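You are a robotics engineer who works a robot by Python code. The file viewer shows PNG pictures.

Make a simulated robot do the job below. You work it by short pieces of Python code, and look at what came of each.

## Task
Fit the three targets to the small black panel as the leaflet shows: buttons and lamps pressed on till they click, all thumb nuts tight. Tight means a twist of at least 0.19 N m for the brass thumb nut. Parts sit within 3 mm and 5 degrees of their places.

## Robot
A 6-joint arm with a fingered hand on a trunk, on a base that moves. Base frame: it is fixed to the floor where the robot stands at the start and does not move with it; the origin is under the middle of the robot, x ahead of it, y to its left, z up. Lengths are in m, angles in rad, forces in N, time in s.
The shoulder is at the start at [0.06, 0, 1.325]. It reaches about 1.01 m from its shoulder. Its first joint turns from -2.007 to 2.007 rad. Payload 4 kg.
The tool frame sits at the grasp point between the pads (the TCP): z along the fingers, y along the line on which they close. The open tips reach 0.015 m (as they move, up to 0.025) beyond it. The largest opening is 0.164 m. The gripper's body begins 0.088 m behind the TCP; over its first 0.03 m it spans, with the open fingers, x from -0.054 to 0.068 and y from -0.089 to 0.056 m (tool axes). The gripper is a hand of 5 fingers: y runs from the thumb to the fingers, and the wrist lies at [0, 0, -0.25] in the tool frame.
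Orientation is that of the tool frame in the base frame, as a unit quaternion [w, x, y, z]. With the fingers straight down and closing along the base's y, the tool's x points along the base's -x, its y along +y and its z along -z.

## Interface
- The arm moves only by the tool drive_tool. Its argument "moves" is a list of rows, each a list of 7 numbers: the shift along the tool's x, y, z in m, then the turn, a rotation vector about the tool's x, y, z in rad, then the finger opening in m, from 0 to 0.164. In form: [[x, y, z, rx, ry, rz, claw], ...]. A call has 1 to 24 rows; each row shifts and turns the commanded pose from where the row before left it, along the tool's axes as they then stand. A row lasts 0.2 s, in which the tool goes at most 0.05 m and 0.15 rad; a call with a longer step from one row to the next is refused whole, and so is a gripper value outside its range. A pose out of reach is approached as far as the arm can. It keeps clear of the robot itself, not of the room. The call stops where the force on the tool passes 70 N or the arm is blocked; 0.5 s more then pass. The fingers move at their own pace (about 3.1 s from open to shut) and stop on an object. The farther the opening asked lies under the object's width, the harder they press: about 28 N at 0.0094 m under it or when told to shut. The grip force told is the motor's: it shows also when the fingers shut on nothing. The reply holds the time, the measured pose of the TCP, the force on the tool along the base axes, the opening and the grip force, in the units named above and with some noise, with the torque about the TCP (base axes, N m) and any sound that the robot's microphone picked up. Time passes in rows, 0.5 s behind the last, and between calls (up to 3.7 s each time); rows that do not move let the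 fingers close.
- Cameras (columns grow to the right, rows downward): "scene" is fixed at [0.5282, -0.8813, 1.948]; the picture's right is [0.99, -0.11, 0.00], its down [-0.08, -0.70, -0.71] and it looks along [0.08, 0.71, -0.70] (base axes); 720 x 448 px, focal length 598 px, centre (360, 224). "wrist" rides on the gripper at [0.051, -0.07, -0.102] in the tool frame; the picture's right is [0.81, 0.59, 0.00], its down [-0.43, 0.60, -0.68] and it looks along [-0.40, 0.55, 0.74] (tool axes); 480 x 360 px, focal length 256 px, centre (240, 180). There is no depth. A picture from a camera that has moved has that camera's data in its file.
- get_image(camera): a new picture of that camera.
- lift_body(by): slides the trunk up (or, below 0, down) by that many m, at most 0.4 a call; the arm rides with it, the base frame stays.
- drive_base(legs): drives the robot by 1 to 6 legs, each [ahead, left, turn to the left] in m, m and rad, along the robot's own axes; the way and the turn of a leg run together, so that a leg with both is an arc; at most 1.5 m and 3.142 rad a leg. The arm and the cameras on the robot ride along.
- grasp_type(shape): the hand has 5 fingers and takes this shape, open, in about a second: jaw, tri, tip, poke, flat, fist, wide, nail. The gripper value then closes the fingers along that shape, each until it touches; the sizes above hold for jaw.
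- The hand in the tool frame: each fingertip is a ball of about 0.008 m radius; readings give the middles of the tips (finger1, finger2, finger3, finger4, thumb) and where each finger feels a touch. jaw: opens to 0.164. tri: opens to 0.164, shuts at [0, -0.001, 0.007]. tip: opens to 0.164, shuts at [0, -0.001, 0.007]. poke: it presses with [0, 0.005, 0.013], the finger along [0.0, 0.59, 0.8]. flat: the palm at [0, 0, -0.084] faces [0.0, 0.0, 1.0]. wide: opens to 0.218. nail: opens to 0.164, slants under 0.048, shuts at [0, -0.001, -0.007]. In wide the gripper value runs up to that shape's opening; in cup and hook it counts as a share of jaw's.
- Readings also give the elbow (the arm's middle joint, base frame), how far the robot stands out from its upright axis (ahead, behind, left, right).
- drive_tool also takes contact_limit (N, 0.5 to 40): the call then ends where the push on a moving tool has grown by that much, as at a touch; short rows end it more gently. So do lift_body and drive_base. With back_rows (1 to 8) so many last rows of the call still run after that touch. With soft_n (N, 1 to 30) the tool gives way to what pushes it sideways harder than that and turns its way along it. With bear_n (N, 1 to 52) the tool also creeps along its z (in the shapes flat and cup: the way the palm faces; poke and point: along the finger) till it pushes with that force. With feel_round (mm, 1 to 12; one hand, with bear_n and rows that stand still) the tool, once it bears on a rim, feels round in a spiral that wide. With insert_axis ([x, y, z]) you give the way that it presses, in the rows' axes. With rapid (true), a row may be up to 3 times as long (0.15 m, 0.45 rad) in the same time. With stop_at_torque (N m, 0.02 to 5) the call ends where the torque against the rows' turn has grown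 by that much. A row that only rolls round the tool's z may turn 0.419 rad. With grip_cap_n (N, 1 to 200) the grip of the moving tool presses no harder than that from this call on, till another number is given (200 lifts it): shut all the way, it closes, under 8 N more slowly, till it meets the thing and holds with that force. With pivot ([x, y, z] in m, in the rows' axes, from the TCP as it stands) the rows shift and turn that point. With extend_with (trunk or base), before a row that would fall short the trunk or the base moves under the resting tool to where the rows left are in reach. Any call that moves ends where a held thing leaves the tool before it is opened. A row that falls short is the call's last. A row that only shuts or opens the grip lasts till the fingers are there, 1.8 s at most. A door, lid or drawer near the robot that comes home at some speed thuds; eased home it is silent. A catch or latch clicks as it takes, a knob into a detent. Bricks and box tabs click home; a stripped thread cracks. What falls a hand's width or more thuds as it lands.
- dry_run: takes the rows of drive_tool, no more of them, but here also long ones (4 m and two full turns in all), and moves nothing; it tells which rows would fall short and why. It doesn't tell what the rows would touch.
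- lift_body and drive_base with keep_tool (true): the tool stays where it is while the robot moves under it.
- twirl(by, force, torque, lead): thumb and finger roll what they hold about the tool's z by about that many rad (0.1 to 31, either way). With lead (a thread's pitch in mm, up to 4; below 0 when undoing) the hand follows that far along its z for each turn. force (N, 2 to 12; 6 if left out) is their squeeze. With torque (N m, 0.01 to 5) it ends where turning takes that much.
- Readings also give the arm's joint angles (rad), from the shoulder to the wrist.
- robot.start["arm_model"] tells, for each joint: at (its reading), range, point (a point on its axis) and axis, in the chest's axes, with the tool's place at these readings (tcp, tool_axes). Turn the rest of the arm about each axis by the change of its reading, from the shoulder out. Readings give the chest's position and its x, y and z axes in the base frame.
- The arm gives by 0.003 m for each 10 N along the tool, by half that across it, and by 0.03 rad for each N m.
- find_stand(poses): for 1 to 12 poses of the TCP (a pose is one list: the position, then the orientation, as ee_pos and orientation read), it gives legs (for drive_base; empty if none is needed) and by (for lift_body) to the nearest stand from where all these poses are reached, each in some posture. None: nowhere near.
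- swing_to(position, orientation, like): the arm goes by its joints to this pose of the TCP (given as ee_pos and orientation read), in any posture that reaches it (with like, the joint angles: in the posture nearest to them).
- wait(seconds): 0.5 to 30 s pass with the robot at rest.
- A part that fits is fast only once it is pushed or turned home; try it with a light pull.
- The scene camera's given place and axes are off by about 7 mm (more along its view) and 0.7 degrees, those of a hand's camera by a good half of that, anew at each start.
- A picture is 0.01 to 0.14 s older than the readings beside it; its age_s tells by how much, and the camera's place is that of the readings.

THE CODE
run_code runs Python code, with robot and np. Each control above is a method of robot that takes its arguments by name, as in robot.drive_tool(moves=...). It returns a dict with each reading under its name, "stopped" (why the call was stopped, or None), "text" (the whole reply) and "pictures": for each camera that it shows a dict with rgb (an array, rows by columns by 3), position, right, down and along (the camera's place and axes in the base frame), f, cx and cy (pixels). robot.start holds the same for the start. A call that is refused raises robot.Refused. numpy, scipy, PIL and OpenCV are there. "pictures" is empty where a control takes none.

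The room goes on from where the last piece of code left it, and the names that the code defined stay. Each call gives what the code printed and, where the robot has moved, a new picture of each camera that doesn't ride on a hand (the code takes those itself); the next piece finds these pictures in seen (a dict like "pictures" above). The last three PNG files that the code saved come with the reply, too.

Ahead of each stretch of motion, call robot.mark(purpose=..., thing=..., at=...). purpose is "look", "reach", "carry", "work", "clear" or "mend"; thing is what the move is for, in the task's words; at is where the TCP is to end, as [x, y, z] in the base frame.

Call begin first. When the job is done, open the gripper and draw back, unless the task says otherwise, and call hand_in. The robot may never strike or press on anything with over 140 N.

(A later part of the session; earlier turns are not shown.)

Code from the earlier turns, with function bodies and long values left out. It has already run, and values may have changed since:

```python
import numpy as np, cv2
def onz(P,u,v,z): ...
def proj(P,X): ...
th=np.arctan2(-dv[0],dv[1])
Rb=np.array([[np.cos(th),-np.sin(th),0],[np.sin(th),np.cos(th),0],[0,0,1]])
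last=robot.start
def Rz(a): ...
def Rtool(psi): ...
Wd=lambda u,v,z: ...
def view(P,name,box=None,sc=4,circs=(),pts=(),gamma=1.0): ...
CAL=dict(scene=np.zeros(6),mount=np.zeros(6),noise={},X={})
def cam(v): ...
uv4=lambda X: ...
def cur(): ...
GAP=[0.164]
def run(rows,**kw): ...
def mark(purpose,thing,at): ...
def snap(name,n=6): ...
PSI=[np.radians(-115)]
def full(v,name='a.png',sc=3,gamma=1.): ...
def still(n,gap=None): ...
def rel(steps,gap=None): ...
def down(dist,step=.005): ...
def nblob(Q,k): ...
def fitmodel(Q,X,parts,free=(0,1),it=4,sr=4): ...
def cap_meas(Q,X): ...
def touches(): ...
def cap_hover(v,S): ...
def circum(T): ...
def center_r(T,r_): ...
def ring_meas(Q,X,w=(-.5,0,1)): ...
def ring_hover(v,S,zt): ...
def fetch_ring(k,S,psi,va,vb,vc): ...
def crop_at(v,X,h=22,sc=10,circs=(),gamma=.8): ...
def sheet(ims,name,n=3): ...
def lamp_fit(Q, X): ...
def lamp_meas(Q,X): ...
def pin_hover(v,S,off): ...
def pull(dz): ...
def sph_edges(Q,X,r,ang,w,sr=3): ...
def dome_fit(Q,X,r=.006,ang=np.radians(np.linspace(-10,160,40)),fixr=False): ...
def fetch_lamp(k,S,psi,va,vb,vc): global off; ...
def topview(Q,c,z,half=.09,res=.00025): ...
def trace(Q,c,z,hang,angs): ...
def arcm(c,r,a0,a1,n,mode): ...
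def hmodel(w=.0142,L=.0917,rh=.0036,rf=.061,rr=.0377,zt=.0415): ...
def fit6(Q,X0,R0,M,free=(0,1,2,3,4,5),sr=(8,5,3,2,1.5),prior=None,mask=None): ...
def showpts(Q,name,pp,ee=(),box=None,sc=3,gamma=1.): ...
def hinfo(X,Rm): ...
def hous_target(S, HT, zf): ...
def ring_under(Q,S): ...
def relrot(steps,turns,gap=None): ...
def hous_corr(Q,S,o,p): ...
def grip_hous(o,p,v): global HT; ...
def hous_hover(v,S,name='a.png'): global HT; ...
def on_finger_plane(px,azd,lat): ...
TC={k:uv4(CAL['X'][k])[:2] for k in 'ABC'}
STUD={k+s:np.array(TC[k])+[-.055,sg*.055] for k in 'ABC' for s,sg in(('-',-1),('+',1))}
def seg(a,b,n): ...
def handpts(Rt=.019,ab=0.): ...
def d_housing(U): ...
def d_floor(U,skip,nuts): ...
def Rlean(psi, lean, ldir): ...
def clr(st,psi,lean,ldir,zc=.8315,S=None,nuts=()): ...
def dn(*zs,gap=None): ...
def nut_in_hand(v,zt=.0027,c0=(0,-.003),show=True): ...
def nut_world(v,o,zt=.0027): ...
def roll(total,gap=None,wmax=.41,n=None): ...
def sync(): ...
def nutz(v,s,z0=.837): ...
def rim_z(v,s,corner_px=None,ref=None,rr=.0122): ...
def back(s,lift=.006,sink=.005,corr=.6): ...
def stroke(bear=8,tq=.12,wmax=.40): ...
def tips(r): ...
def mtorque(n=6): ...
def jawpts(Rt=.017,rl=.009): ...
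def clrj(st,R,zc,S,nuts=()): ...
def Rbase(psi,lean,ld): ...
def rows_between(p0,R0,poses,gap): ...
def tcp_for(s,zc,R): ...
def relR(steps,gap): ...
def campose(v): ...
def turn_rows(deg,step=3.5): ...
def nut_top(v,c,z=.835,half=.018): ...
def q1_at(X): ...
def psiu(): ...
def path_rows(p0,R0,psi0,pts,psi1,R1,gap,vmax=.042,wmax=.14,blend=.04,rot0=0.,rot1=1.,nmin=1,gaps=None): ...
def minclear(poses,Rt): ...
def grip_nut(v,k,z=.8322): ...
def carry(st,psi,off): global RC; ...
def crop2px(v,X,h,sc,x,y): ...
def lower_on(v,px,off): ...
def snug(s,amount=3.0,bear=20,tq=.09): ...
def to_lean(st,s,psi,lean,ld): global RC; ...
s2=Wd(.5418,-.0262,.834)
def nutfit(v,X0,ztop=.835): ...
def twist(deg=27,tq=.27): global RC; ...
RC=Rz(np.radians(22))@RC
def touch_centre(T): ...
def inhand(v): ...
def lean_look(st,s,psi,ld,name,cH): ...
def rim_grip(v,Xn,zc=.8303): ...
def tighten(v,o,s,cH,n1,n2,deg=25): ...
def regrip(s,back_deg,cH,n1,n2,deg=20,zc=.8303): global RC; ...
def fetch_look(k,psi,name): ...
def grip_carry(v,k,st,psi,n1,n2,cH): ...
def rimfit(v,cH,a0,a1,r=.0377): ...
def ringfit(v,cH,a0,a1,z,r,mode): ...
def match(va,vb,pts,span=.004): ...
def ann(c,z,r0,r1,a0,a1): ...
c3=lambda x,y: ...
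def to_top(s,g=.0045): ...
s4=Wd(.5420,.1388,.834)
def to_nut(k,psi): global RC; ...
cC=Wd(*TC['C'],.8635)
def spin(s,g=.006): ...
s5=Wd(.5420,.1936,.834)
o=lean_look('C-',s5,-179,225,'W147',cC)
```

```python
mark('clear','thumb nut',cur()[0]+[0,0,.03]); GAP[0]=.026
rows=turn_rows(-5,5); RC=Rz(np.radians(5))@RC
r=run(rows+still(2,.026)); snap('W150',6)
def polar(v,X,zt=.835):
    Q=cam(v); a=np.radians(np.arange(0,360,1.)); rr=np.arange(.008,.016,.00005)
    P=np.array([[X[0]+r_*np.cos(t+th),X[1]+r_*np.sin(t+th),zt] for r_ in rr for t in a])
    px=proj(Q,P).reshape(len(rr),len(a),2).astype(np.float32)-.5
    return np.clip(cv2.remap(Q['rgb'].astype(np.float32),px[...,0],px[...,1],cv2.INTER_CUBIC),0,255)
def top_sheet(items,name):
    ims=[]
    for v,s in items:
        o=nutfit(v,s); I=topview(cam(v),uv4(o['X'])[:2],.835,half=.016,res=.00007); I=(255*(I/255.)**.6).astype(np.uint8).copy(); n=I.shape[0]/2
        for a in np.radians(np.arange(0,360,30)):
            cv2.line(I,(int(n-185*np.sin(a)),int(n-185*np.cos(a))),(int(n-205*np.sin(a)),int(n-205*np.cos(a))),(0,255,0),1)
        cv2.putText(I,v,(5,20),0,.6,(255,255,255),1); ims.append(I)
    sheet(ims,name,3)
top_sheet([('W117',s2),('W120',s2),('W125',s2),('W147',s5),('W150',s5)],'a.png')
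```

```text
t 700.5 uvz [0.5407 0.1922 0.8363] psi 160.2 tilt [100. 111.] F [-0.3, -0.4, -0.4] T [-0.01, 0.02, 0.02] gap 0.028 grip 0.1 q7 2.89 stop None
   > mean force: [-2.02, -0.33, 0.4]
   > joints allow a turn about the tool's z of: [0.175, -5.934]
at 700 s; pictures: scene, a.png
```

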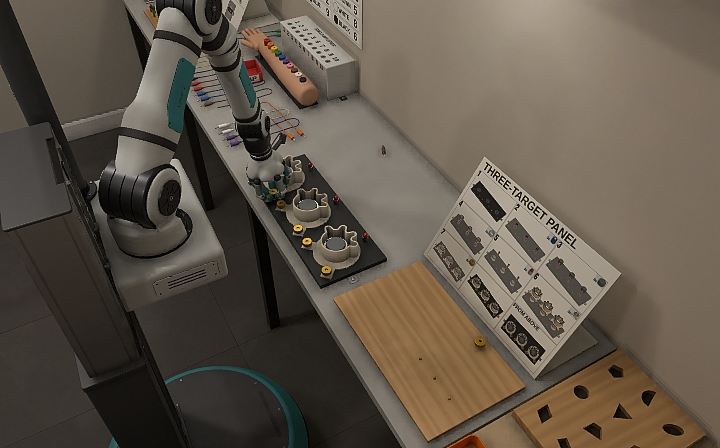

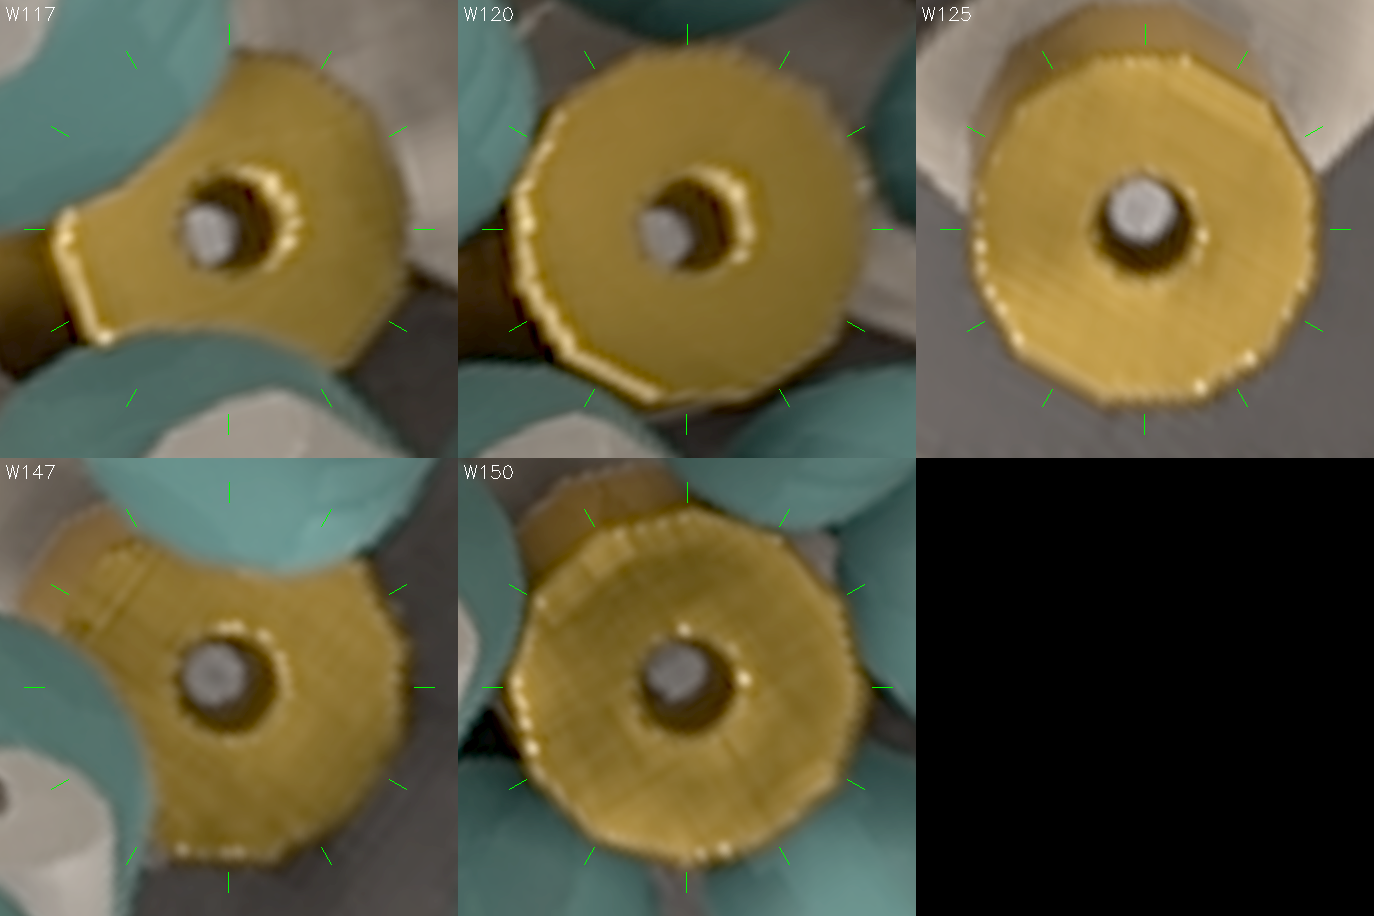

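```python
def to_nut(k,psi):
    global RC
    X=CAL['X'][k]; tgt=np.r_[X[:2],.832]; ps=np.radians(psi); p,R=cur()
    rows,poses=path_rows(p,R,psiu(),[p+[0,0,.07],tgt+[0,0,.08]-Rb@[.012,0,0],tgt+[0,0,.016]],ps,Rtool(ps),.039,rot0=.025,rot1=.0,gaps=(.026,.05),blend=.05,vmax=.048)
    rows=rows+dn(.005,.004,.002,gap=.039)
    U=np.concatenate([(jawpts(.028)[:,:3]@R_.T+p_)@Rb for p_,R_ in poses+[(tgt,Rtool(ps))]]); dl=(0.79-U[:,0])*.873+(U[:,2]-.81)*.488-.009
    print(len(rows),'rows; clearance',minclear(poses,.021),'leaflet',dl[U[:,1]<-.165].min().round(3),'q7 end',-ps-q1_at(X)-1.599)
    mark('reach','thumb nut',tgt); r=run(rows); PSI[0]=ps; RC=Rtool(ps); return r
fetch_look('n6',-90,'W151')
```

```text
24 rows; clearance 2.4 leaflet 0.013 q7 end -0.5922926424130777
t 706.4 uvz [ 0.7501 -0.4826  0.8356] psi -89.8 tilt [-3.  7.] F [0.9, 0.5, 0.0] T [0.01, 0.02, 0.0] gap 0.0386 grip 0.1 q7 -0.6 stop None
   > joints allow a turn about the tool's z of: [3.491, -2.269]
[ 0.749  -0.4829  0.8288] [ 0.7491 -0.4833  0.8288] 0.0031887204492823886 0.10057334604732704 72
at 706 s; pictures: scene, a.png
```

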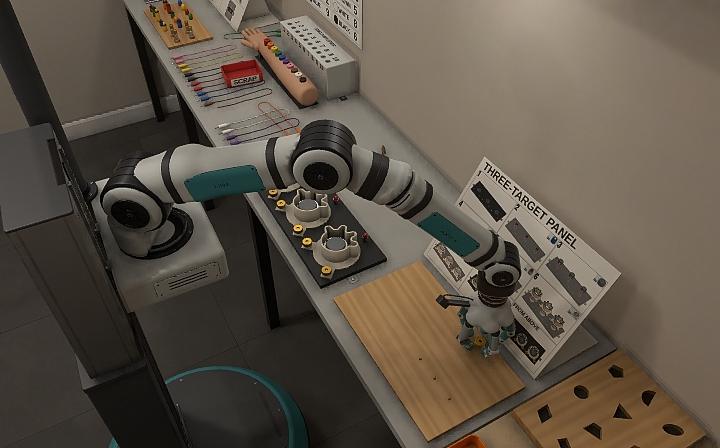

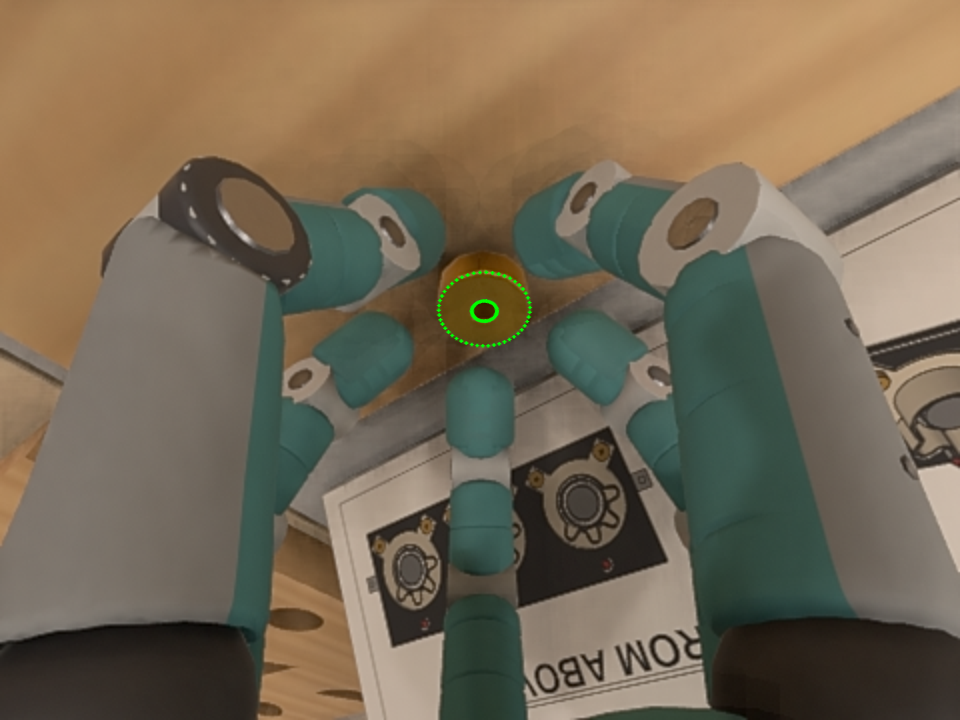

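```python
s6,off=grip_carry('W151','n6','C+',78,'W152','W153',cC)
```

```text
corr [-0.1  0.5 -4.1] fit 0.10057334604732704 72
t 708.6 uvz [ 0.7509 -0.4823  0.8312] psi -89.8 tilt [-3.  7.] F [-0.2, -0.2, -0.2] T [0.0, -0.02, -0.02] gap 0.0195 grip 10.1 q7 -0.599 stop None
   > mean force: [-0.16, -0.02, 0.01]
   > touch: [[0.0112, -0.0024, 0.0056], [0.008, 0.0099, 0.006], [-0.0078, 0.0102, 0.0069], [-0.0118, -0.0038, 0.0068], [-0.0005, -0.0117, 0.0061]]
   > joints allow a turn about the tool's z of: [3.491, -2.269]
   tips off [-0.8 -0.3  0.1 -0.2  0.3] R [16.1 16.8 18.2 18.4 17.2] z [6.2 6.4 7.2 5.5 5.6]
cam [-1.6 -0. ] touch [-0.4  0.7]
25 rows; clearance 20.8 q7 end -2.064361784589652
t 714.4 uvz [0.5362 0.3033 0.8973] psi 78.0 tilt [-2.  4.] F [0.0, -0.8, -1.0] T [0.0, -0.04, -0.01] gap 0.0196 grip 10.0 q7 -2.066 stop None
   > touch: [[0.0112, -0.0013, 0.0062], [0.0067, 0.0087, 0.0057], [-0.0084, 0.0094, 0.0072], [-0.0124, -0.0042, 0.0054], [-0.0009, -0.0118, 0.0059]]
   > joints allow a turn about the tool's z of: [5.061, -0.873]
t 715.5 uvz [0.5374 0.3022 0.8833] psi 78.0 tilt [-2.  1.] F [-0.3, -0.2, 0.5] T [0.0, 0.0, 0.02] gap 0.0195 grip 10.1 q7 -2.068 stop None
   > touch: [[0.0113, -0.0022, 0.0057], [0.0067, 0.0093, 0.0061], [-0.0087, 0.0099, 0.0076], [-0.0117, -0.0036, 0.0067], [-0.0008, -0.0109, 0.0055]]
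   > joints allow a turn about the tool's z of: [5.061, -0.873]
   tips off [-0.1 -0.2  0.1 -0.2  0.3] R [16.4 18.2 18.2 18.4 17.2] z [6.  6.  7.2 5.5 5.6]
cam [-1.6  0. ] touch [-0.7  0.7]
[-0.00145376  0.00015245]
at 716 s; pictures: scene, a.png, t.png
```

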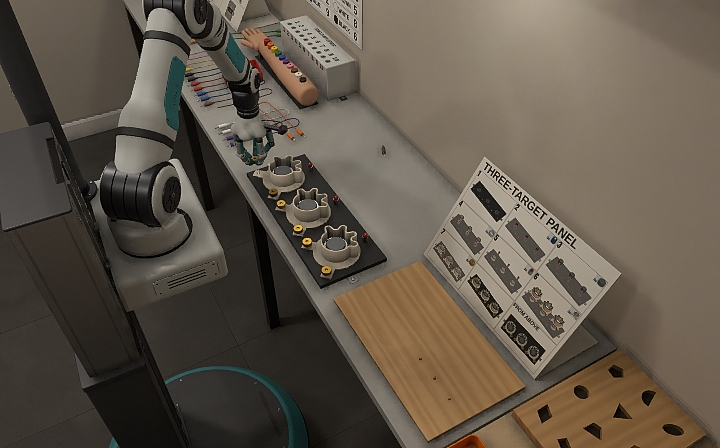

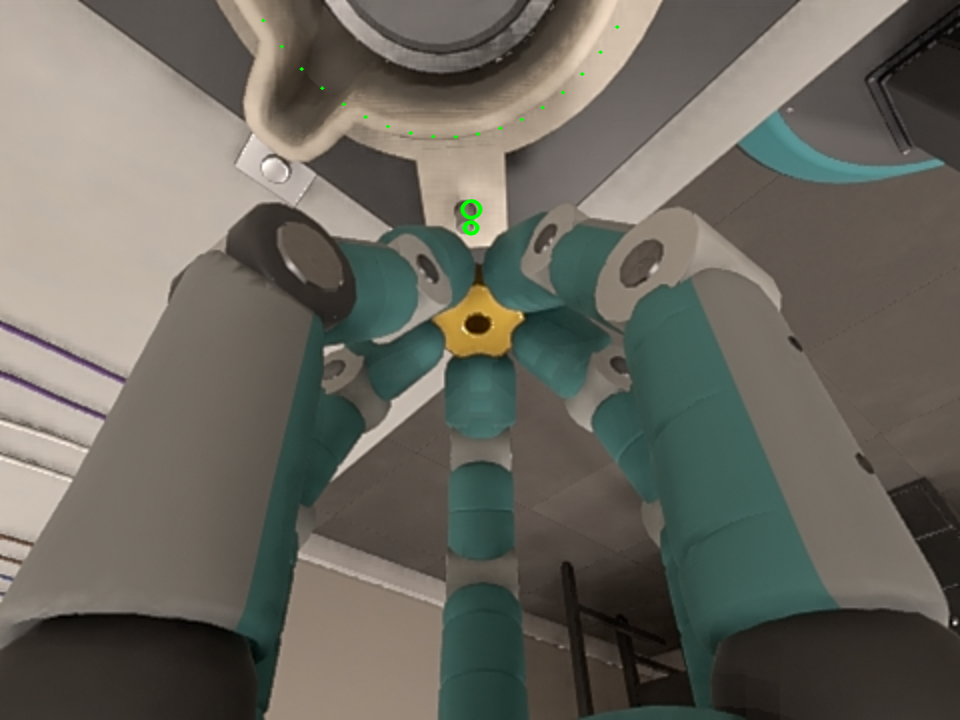

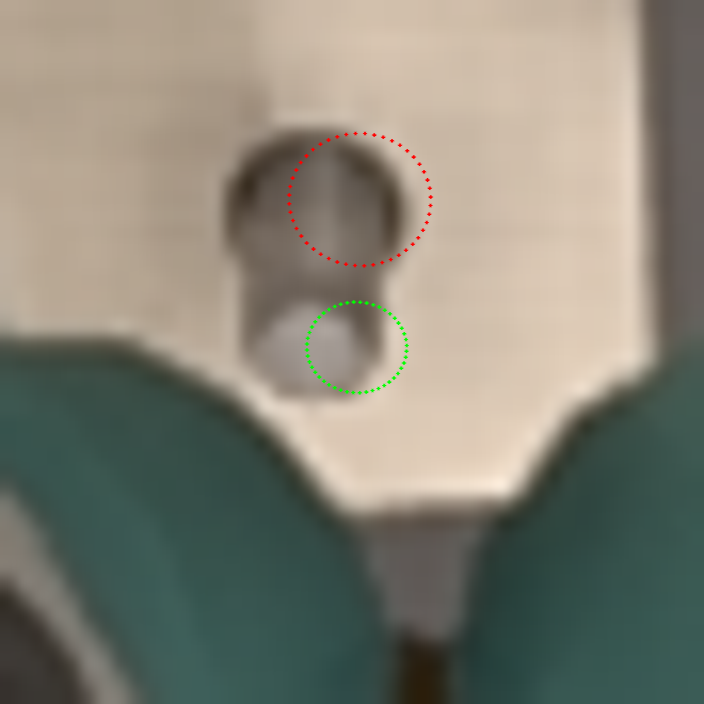

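```python
px=crop2px('W153',s6,22,16,310,353)
Q=cam('W153'); S_=onz(Q,*px,.834); p_,R_=campose('W153'); N=p_+R_@np.r_[off[:2],.012]
c=np.r_[(S_-N)[:2],0]; print('stud',uv4(S_),'corr mm',(c@Rb*1e3).round(1))
h=p_[2]-.858
r=run(rel([c*.45+[0,0,-h*.15],c*.4+[0,0,-h*.2],c*.15+[0,0,-h*.22],[0,0,-h*.19],[0,0,-h*.14],[0,0,-h*.1]]))
snap('W154',4)
ds=[]
for nm,P in[('ring',ann(TC['C'],.842,.0235,.031,90,185)),('button',ann(TC['C'],.8465,.018,.0235,95,180))]:
    d,q=match('W153','W154',P); ds.append(d); print(nm,(d@Rb*1e3).round(2),round(q,3))
p_,R_=campose('W154'); N=p_+R_@np.r_[off[:2],.015]
e1=np.r_[(S_-N)[:2],0]; e2=e1+np.mean(ds,0); print('by readings',(e1@Rb*1e3).round(1),'by picture',(e2@Rb*1e3).round(1))
```

```text
stud [0.5426 0.3047 0.834 ] corr mm [5.2 0.8 0. ]
t 717.0 uvz [0.5428 0.3    0.8589] psi 78.0 tilt [-2.  1.] F [-0.3, -0.1, 0.4] T [0.01, -0.01, 0.02] gap 0.0195 grip 9.5 q7 -2.079 stop None
   > touch: [[0.0116, -0.002, 0.0063], [0.0077, 0.0085, 0.0066], [-0.0081, 0.0097, 0.0066], [-0.0117, -0.004, 0.006], [-0.0006, -0.0121, 0.0062]]
   > joints allow a turn about the tool's z of: [5.061, -0.873]
ring [-0.33 -1.31  0.  ] 0.818
button [-0.65 -1.96  0.  ] 0.858
by readings [-0.1  2.9  0. ] by picture [-0.6  1.3  0. ]
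at 717 s; pictures: scene
```

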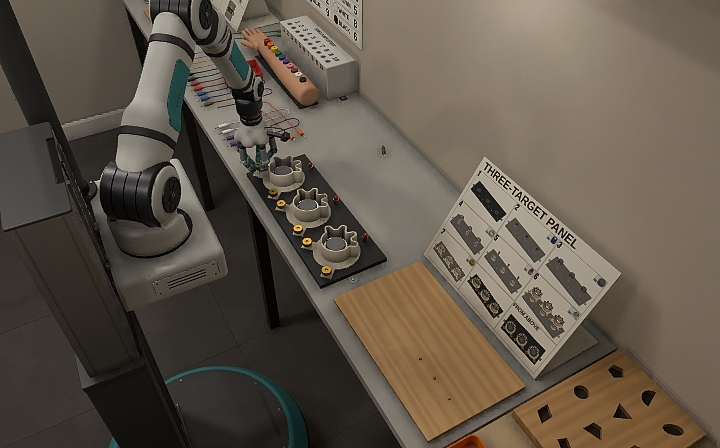

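```python
c=Rb@np.array([-.0005,.0018,0])
r=run(rel([c*.7+[0,0,-.002],c*.3+[0,0,-.002]]+[[0,0,-.002]]*8),contact_limit=3.5); tips(r)
Q=snap('W155',3)
print('stud in readings',uv4(cur()[0]+Rtool(PSI[0])@np.r_[off,0]),STUD['C+'])
```

```text
t 719.4 uvz [0.5428 0.3045 0.8415] psi 77.8 tilt [-2.  1.] F [-0.7, -2.0, 1.3] T [0.01, 0.0, 0.02] gap 0.0193 grip 10.1 q7 -2.075 stop stopped in row 10: the force on the tool changed by as much as was asked; the commanded pose now lies on the row's line, as far along as the tool got
   > touch: [[0.0109, -0.0039, 0.006], [0.0071, 0.0088, 0.0059], [-0.0079, 0.0103, 0.0069], [-0.0117, -0.0035, 0.0059], [-0.0012, -0.012, 0.0056]]
   > joints allow a turn about the tool's z of: [5.061, -0.873]
   > stopped in row 10: the force on the tool changed by as much as was asked; the commanded pose now lies on the row's line, as far along as the tool got
   tips off [-1.  -0.2  0.1 -0.2  0.3] R [16.3 18.2 18.2 18.4 17.2] z [6.2 6.  7.2 5.5 5.6]
stud in readings [0.543  0.306  0.8415] [0.5414 0.3033]
at 719 s; pictures: scene
```

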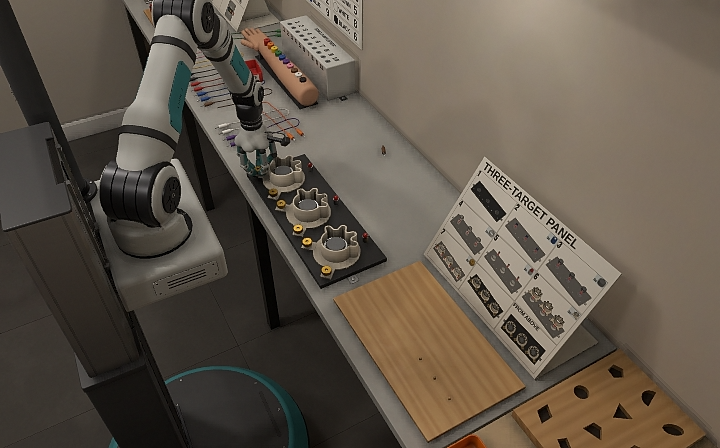

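```python
s6=Wd(.5418,.3051,.834)
r=spin(s6)
```

```text
t 723.2 uvz [0.5421 0.3053 0.8526] psi 120.9 tilt [ 3. -5.] F [0.6, -1.5, 6.1] T [-0.03, -0.06, 0.03] gap 0.0059 grip 0.0 q7 -2.806 stop None
   > touch: [[0.0098, -0.004, 0.0134], -, [-0.0063, 0.0089, 0.0137], -, -]
   > joints allow a turn about the tool's z of: [5.76, -0.175]
   tips off [-0.4  0.2 -0.3  0.  -0.3] R [13.4 13.  12.1 12.9 11.2] z [6.6 6.8 6.7 7.8 7.1]
t 728.0 uvz [0.5425 0.3047 0.8523] psi 158.9 tilt [4. 4.] F [2.2, -0.5, 7.7] T [-0.03, -0.07, 0.08] gap 0.0053 grip 0.1 q7 2.808 stop None
   > touch: [-, [0.0048, 0.0088, 0.0128], -, -, -]
   > joints allow a turn about the tool's z of: [0.175, -5.76]
   tips off [-0.6 -0.7 -0.3  1.1 -0.3] R [11.5 12.  12.1 11.1 11.8] z [6.7 7.9 6.7 7.6 6.9]
t 732.2 uvz [0.5418 0.3052 0.8514] psi 121.2 tilt [3. 1.] F [1.0, -0.3, 9.5] T [0.0, -0.05, 0.02] gap 0.0056 grip 0.1 q7 -2.815 stop None
   > touch: [[0.0102, -0.0033, 0.0126], [0.0065, 0.0076, 0.0127], -, [-0.0091, -0.0037, 0.0131], -]
   > joints allow a turn about the tool's z of: [5.76, -0.175]
t 737.0 uvz [0.5414 0.3036 0.8494] psi 158.5 tilt [ 4. -2.] F [2.6, -3.6, 8.2] T [-0.08, -0.14, 0.02] gap 0.007 grip 0.1 q7 2.817 stop None
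   > touch: [[0.0098, -0.0024, 0.0149], -, [-0.0073, 0.0086, 0.014], -, -]
   > joints allow a turn about the tool's z of: [0.175, -5.76]
   tips off [-0.7 -0.1  0.7 -0.  -0.3] R [12.8 11.6 12.3 11.8 11.8] z [7.  6.9 7.5 8.1 6.9]
t 741.2 uvz [0.5404 0.3046 0.8504] psi 121.0 tilt [-1. -2.] F [1.4, -2.7, 7.3] T [-0.08, -0.07, -0.01] gap 0.0061 grip 0.1 q7 -2.813 stop None
   > touch: [-, [0.008, 0.0089, 0.0151], -, -, -]
   > joints allow a turn about the tool's z of: [5.76, -0.175]
t 746.1 uvz [0.5428 0.3053 0.8499] psi 158.7 tilt [6. 4.] F [6.1, 0.7, 7.2] T [0.01, -0.04, 0.03] gap 0.0063 grip 0.0 q7 2.824 stop None
   > touch: [-, [0.0104, 0.0086, 0.0162], -, [-0.0077, -0.0027, 0.0131], -]
   > joints allow a turn about the tool's z of: [0.175, -5.76]
   tips off [-0.9 -2.5  0.2  0.4 -0.3] R [12.  13.9 11.5 10.4 11.8] z [7.1 7.7 7.  7.1 6.9]
t 750.4 uvz [0.5417 0.3052 0.849 ] psi 121.8 tilt [ 6. -2.] F [2.9, -4.3, 17.3] T [-0.14, -0.16, 0.0] gap 0.0067 grip 0.0 q7 -2.819 stop None
   > touch: [[0.0086, -0.003, 0.0139], [0.0055, 0.0071, 0.0139], -, -, -]
   > joints allow a turn about the tool's z of: [5.76, -0.175]
turned 16.878944916154488 rest 5.221055083845513
t 754.1 uvz [0.5427 0.3033 0.8491] psi -94.3 tilt [13. -2.] F [0.9, -5.3, 4.0] T [-0.04, -0.05, 0.0] gap 0.0058 grip 0.1 q7 0.967 stop stopped in row 13: the torque grew by the amount asked; the commanded pose is now the measured one
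   > touch: [[0.0076, -0.0032, 0.011], -, [-0.0228, 0.0311, -0.0089], [-0.0118, -0.0022, 0.014], -]
   > joints allow a turn about the tool's z of: [1.92, -3.84]
   > stopped in row 13: the torque grew by the amount asked; the commanded pose is now the measured one
   tips off [-0.1 -0.7  0.8  1.2 -0.3] R [12.4 11.  11.6 13.5 11.8] z [6.8 6.7 7.6 8.1 6.9]
psiu -94.257698673112
at 754 s; pictures: scene
```

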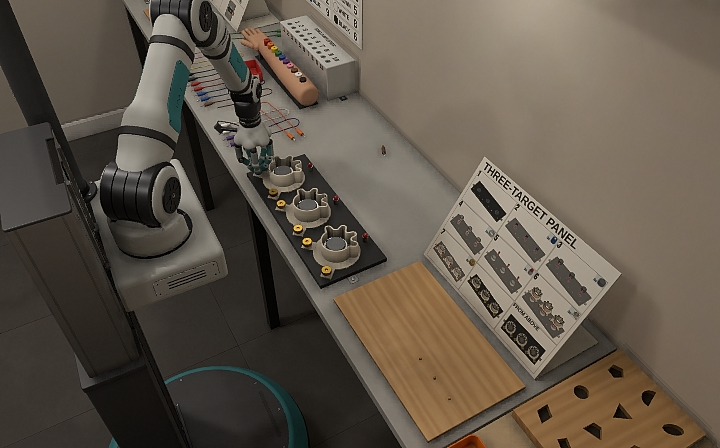

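```python
Q=snap('W156'); Q=cam('W156'); view(Q,'a.png',None,2,gamma=.7,circs=[(cC,.039),(s6+[0,0,.001],.012),(s6-[0,0,.008],.012,(255,0,0))])
crop_at('W156',s6,h=60,sc=7,circs=[(s6-[0,0,.008],.012,(255,0,0))],gamma=.6)
print(last['joint angles'])
```

```text
[-0.899, 0.85, 0.0, 1.724, -0.024, 0.565, 0.967]
at 754 s; pictures: a.png, t.png
```

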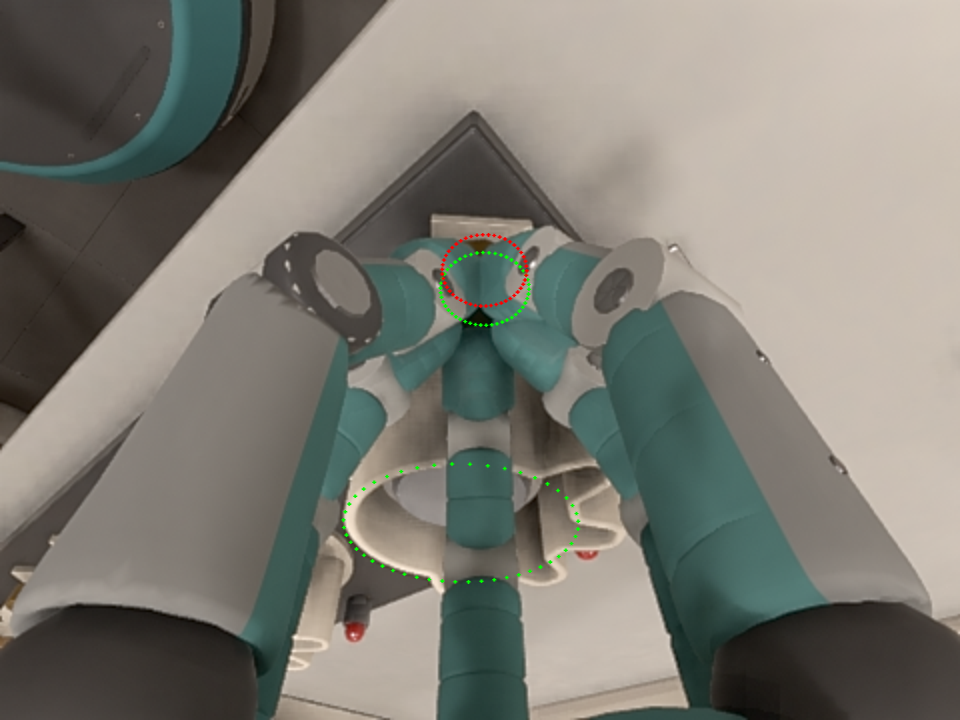

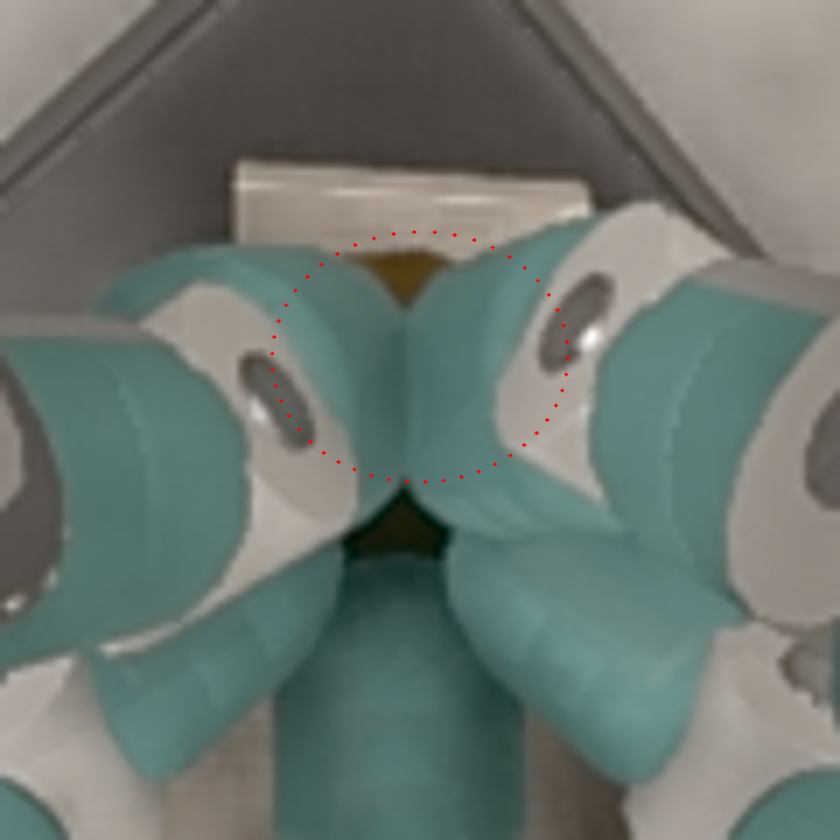

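```python
c=Rb@np.array([-.0005,.0005,0]); sync()
rows=rel([c+[0,0,-.002]])+roll(.98,wmax=.2)
r=run(rows,bear_n=25,stop_at_torque=.2); sync(); tips(r); print(np.degrees(psiu()))
```

```text
t 756.0 uvz [0.5417 0.3041 0.8483] psi -150.2 tilt [14. -2.] F [1.2, -10.0, 25.3] T [-0.26, -0.15, 0.1] gap 0.0067 grip 0.1 q7 1.95 stop None
   > touch: [[0.0071, -0.0042, 0.0111], [0.0056, 0.0086, 0.0138], [-0.0072, 0.0064, 0.0141], [-0.0101, -0.0066, 0.0155], -]
   > joints allow a turn about the tool's z of: [1.047, -4.887]
   tips off [-0.7  0.1 -1.2 -1.6 -0.3] R [10.7 11.8 11.6 13.9 11.8] z [6.2 7.3 6.2 7.8 6.9]
-150.23498330427955
at 756 s; pictures: scene
```

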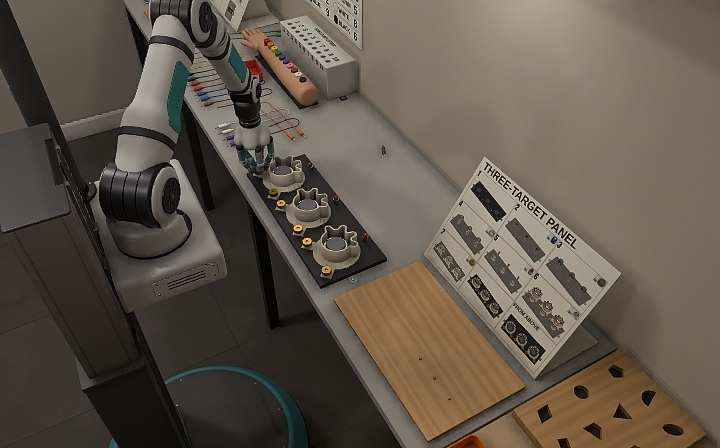

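```python
s6=Wd(.5422,.3040,.834)
o=lean_look('C+',s6,-124.5,140,'W157',cC)
```

```text
t 757.8 uvz [0.5419 0.3077 0.8515] psi -124.9 tilt [142. -42.] F [-0.4, 0.6, 0.1] T [0.03, -0.01, 0.01] gap 0.0264 grip 0.1 q7 1.765 stop None
   > joints allow a turn about the tool's z of: [1.222, -4.712]
   tips off [-1.   0.7 -0.4  0.  -0.1] R [21.1 22.5 22.1 21.7 22.1] z [6.8 6.5 7.4 7.  7.4]
[-0.965, 0.857, 0.0, 1.712, -0.264, 0.595, 1.765]
[0.5407 0.3028 0.835 ] 0.19963244166955285 27
at 758 s; pictures: scene, a.png, t.png
```

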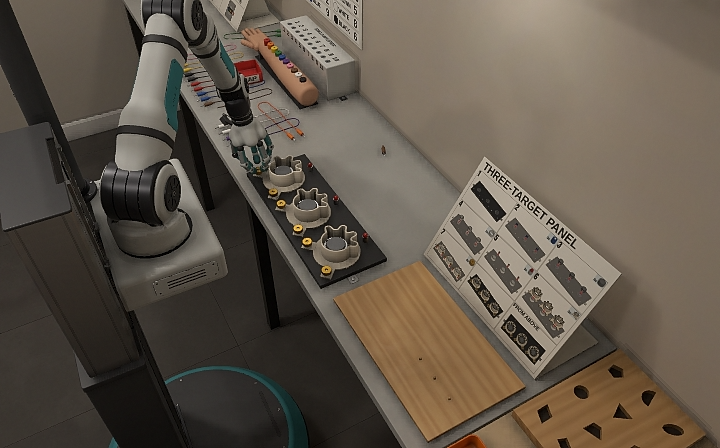

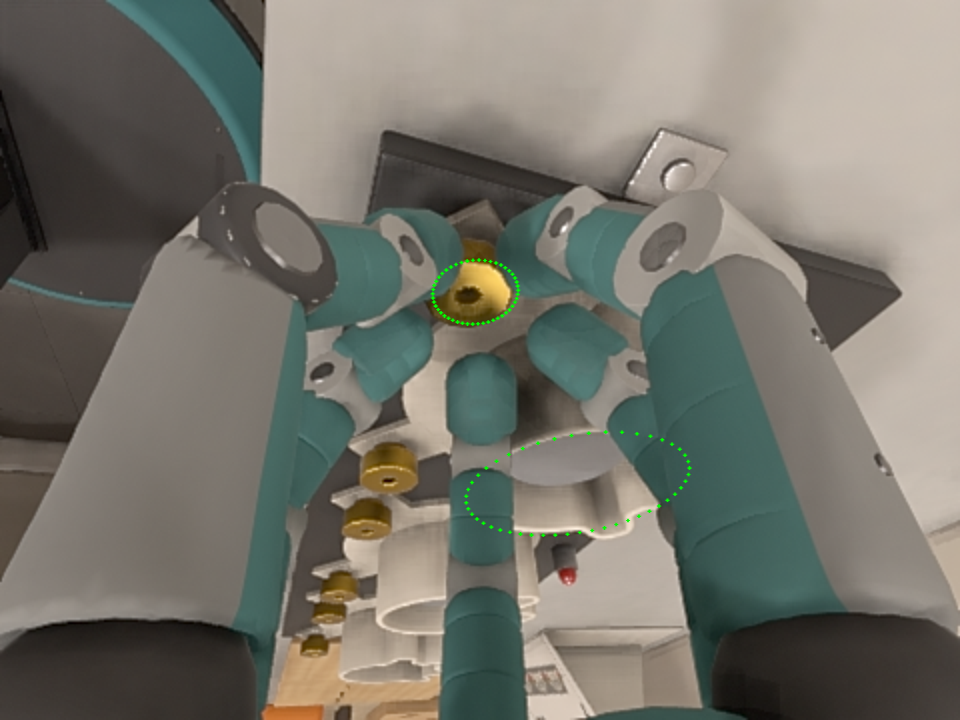

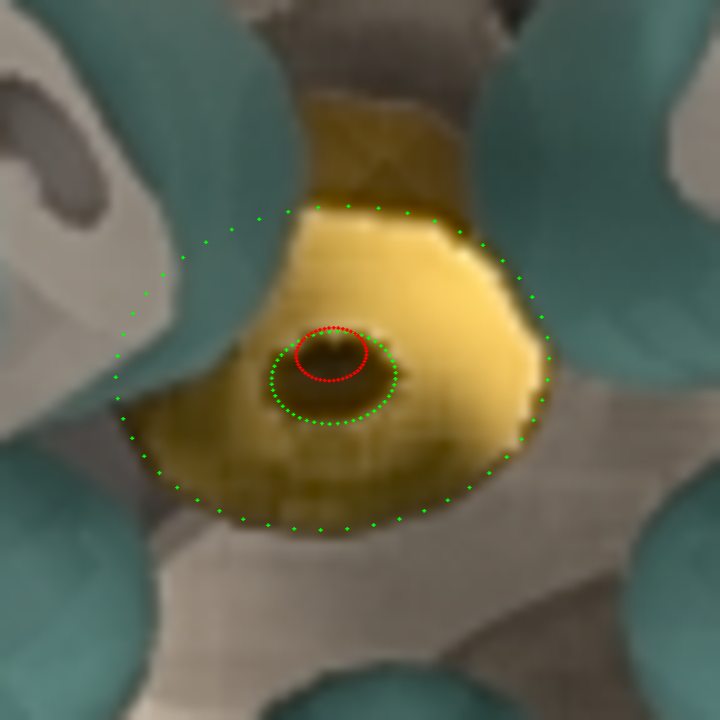

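```python
snap('W158',12); Q=cam('W158'); c=np.round(proj(Q,o['X'])).astype(int)
ims=[]
for v,X in(('W158',o['X']),('W138',nutfit('W138',s4)['X'])):
    Q=dict(cam(v)); c=np.round(proj(Q,X)).astype(int); Q['rgb']=np.clip(Q['rgb']*4,0,255)
    ims.append(view(Q,'t.png',(c[0]-12,c[1]-12,c[0]+12,c[1]+12),24,circs=[(X,.0035),(X-[0,0,.002],.002,(255,0,0))]))
sheet(ims,'a.png',2)
# nut against its tab, compared with the fourth nut seen from the same side
for v,s in(('W158',s6),('W138',s4)):
    X=nutfit(v,s)['X']; ims.append(crop_at(v,X,h=48,sc=6,circs=[(X,.0122)],gamma=.7))
sheet(ims[2:],'b.png',2)
```

```text
at 758 s; pictures: a.png, t.png, b.png
```

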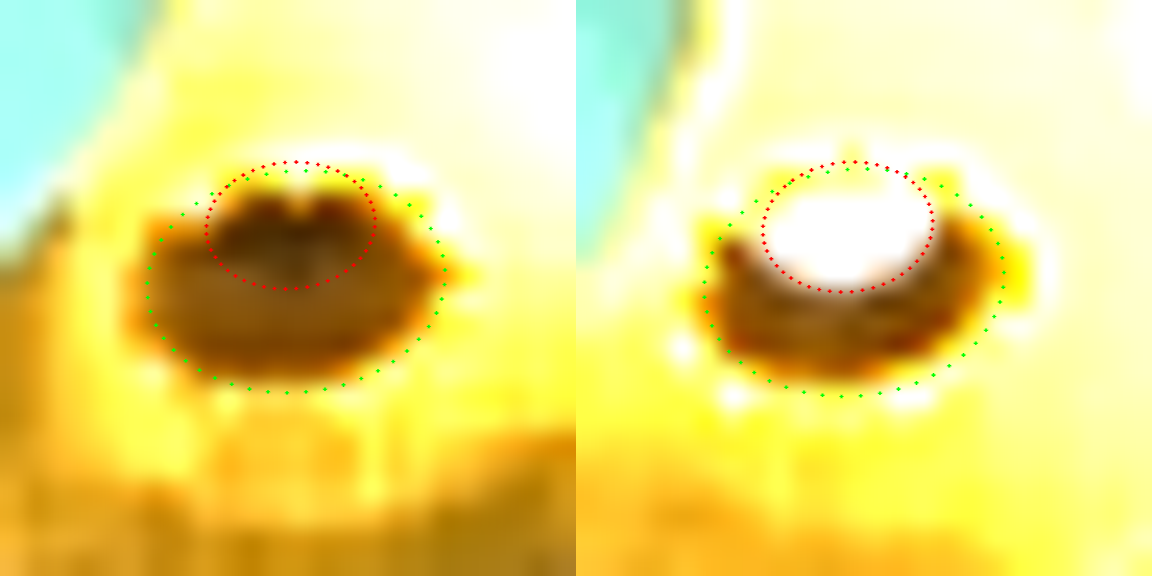

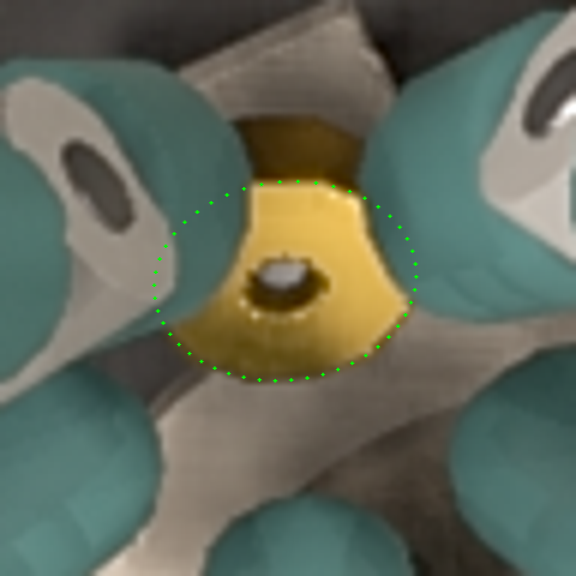

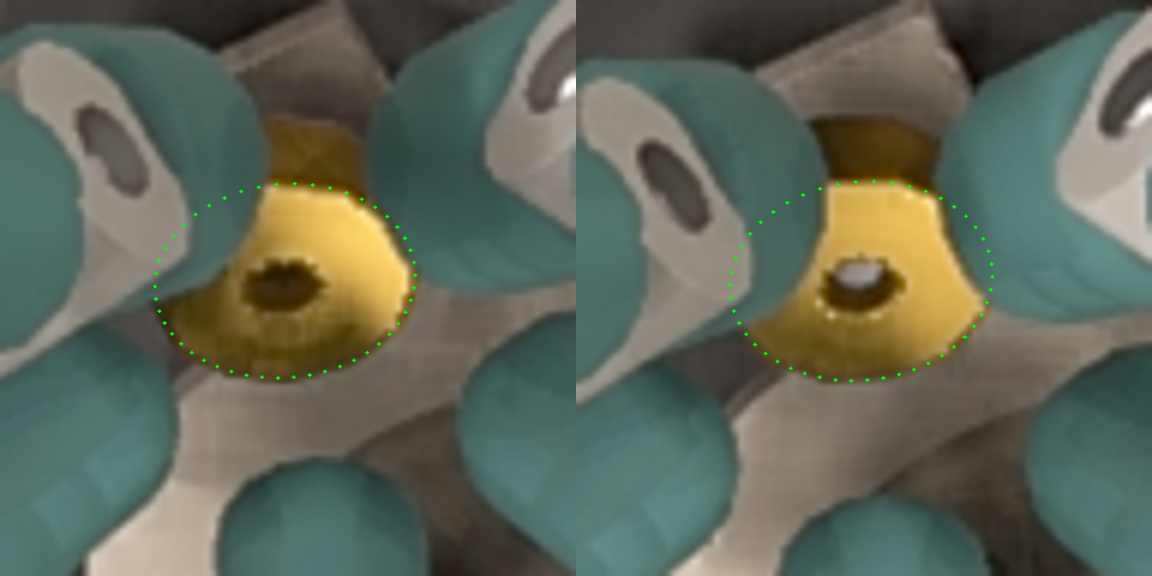

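```python
p_,R_=campose('W157'); tg=tcp_for(o['X'],.8306,R_); d=tg-p_; print('corr',(d@Rb*1e3).round(1)); dl=d*[1,1,0]*.9; dz=d*[0,0,1]
r=run(relR([dl*.6+dz*.05,dl*.4+dz*.22,dz*.3,dz*.27,dz*.16],.028),contact_limit=8)
if not r['stopped']:
    snap('W159',3); o2=nutfit('W159',s6); p_,R_=campose('W159'); e=tcp_for(o2['X'],.8306,R_)-p_; print('err',(e@Rb*1e3).round(1))
    crop_at('W159',s6,h=45,sc=8,circs=[(o2['X'],.0122),(o2['X'],.0035)],gamma=.7)
```

```text
corr [ -1.8  -4.3 -15.2]
t 759.2 uvz [0.5405 0.3029 0.8364] psi -124.9 tilt [140. -40.] F [-0.4, -0.3, -0.1] T [0.0, -0.03, 0.0] gap 0.0274 grip 0.1 q7 1.778 stop None
   > joints allow a turn about the tool's z of: [1.222, -4.712]
err [0.3 1.5 0.4]
at 759 s; pictures: scene, t.png
```

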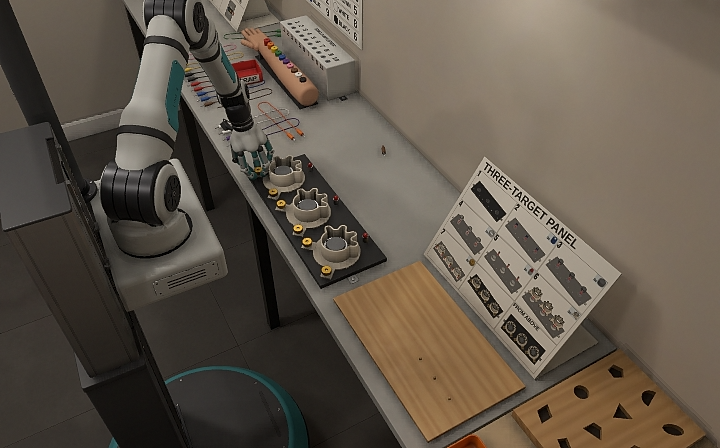

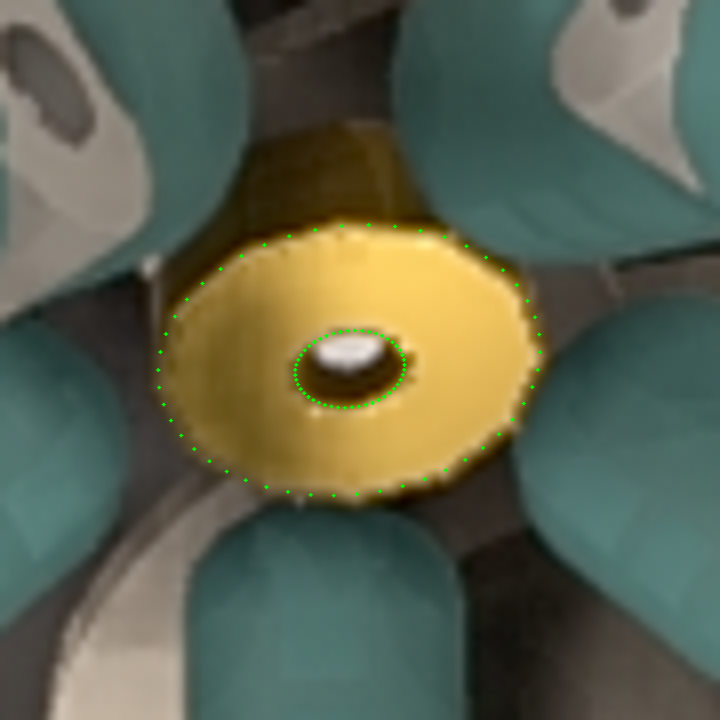

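```python
e=Rb@np.array([.0004,.0008,0])
r=run(relR([e],.028)+still(1,0.)+still(2,0.)); tips(r); T0=r['torque'][2]
snap('W160',2); r=twist(23,float(np.clip(.29-T0,.2,.3))); snap('W161',2)
ims=[crop_at(x,s6,h=45,sc=7,gamma=.7) for x in('W160','W161')]; sheet(ims,'a.png',2)
view(cam('W161'),'b.png',None,2,gamma=.7,circs=[(cC,.039)])
```

```text
t 761.3 uvz [0.5417 0.3016 0.8359] psi -124.8 tilt [139. -41.] F [2.1, 0.4, -0.3] T [0.06, 0.04, 0.08] gap 0.02 grip 28.1 q7 1.775 stop None
   > mean force: [1.31, 0.08, 0.41]
   > touch: [[0.012, -0.0041, 0.006], [0.0073, 0.0101, 0.0056], [-0.0056, 0.0093, 0.0061], [-0.0105, -0.0041, 0.0055], [0.0001, -0.0122, 0.0062]]
   > joints allow a turn about the tool's z of: [1.222, -4.712]
   tips off [ 0.4 -1.5  0.5 -0.7  0.2] R [17.7 16.9 15.2 15.8 16.9] z [5.2 5.4 6.  5.3 5.3]
t 764.2 uvz [0.5403 0.3058 0.8364] psi -147.9 tilt [112. -94.] F [1.9, 1.1, -0.6] T [-0.02, -0.02, 0.19] gap 0.0192 grip 27.7 q7 2.117 stop None
   > touch: [[0.0122, -0.0037, 0.0071], [0.0065, 0.0119, 0.006], [-0.0067, 0.011, 0.0051], [-0.0063, -0.008, 0.0051], [0.0008, -0.0098, 0.0059]]
   > joints allow a turn about the tool's z of: [0.873, -5.061]
   tips off [ 1.3 -0.6 -1.   7.7 -0.8] R [16.4 17.7 16.8 12.7 14.8] z [5.7 6.7 7.1 4.8 4.9]
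at 764 s; pictures: scene, t.png, a.png, b.png
```

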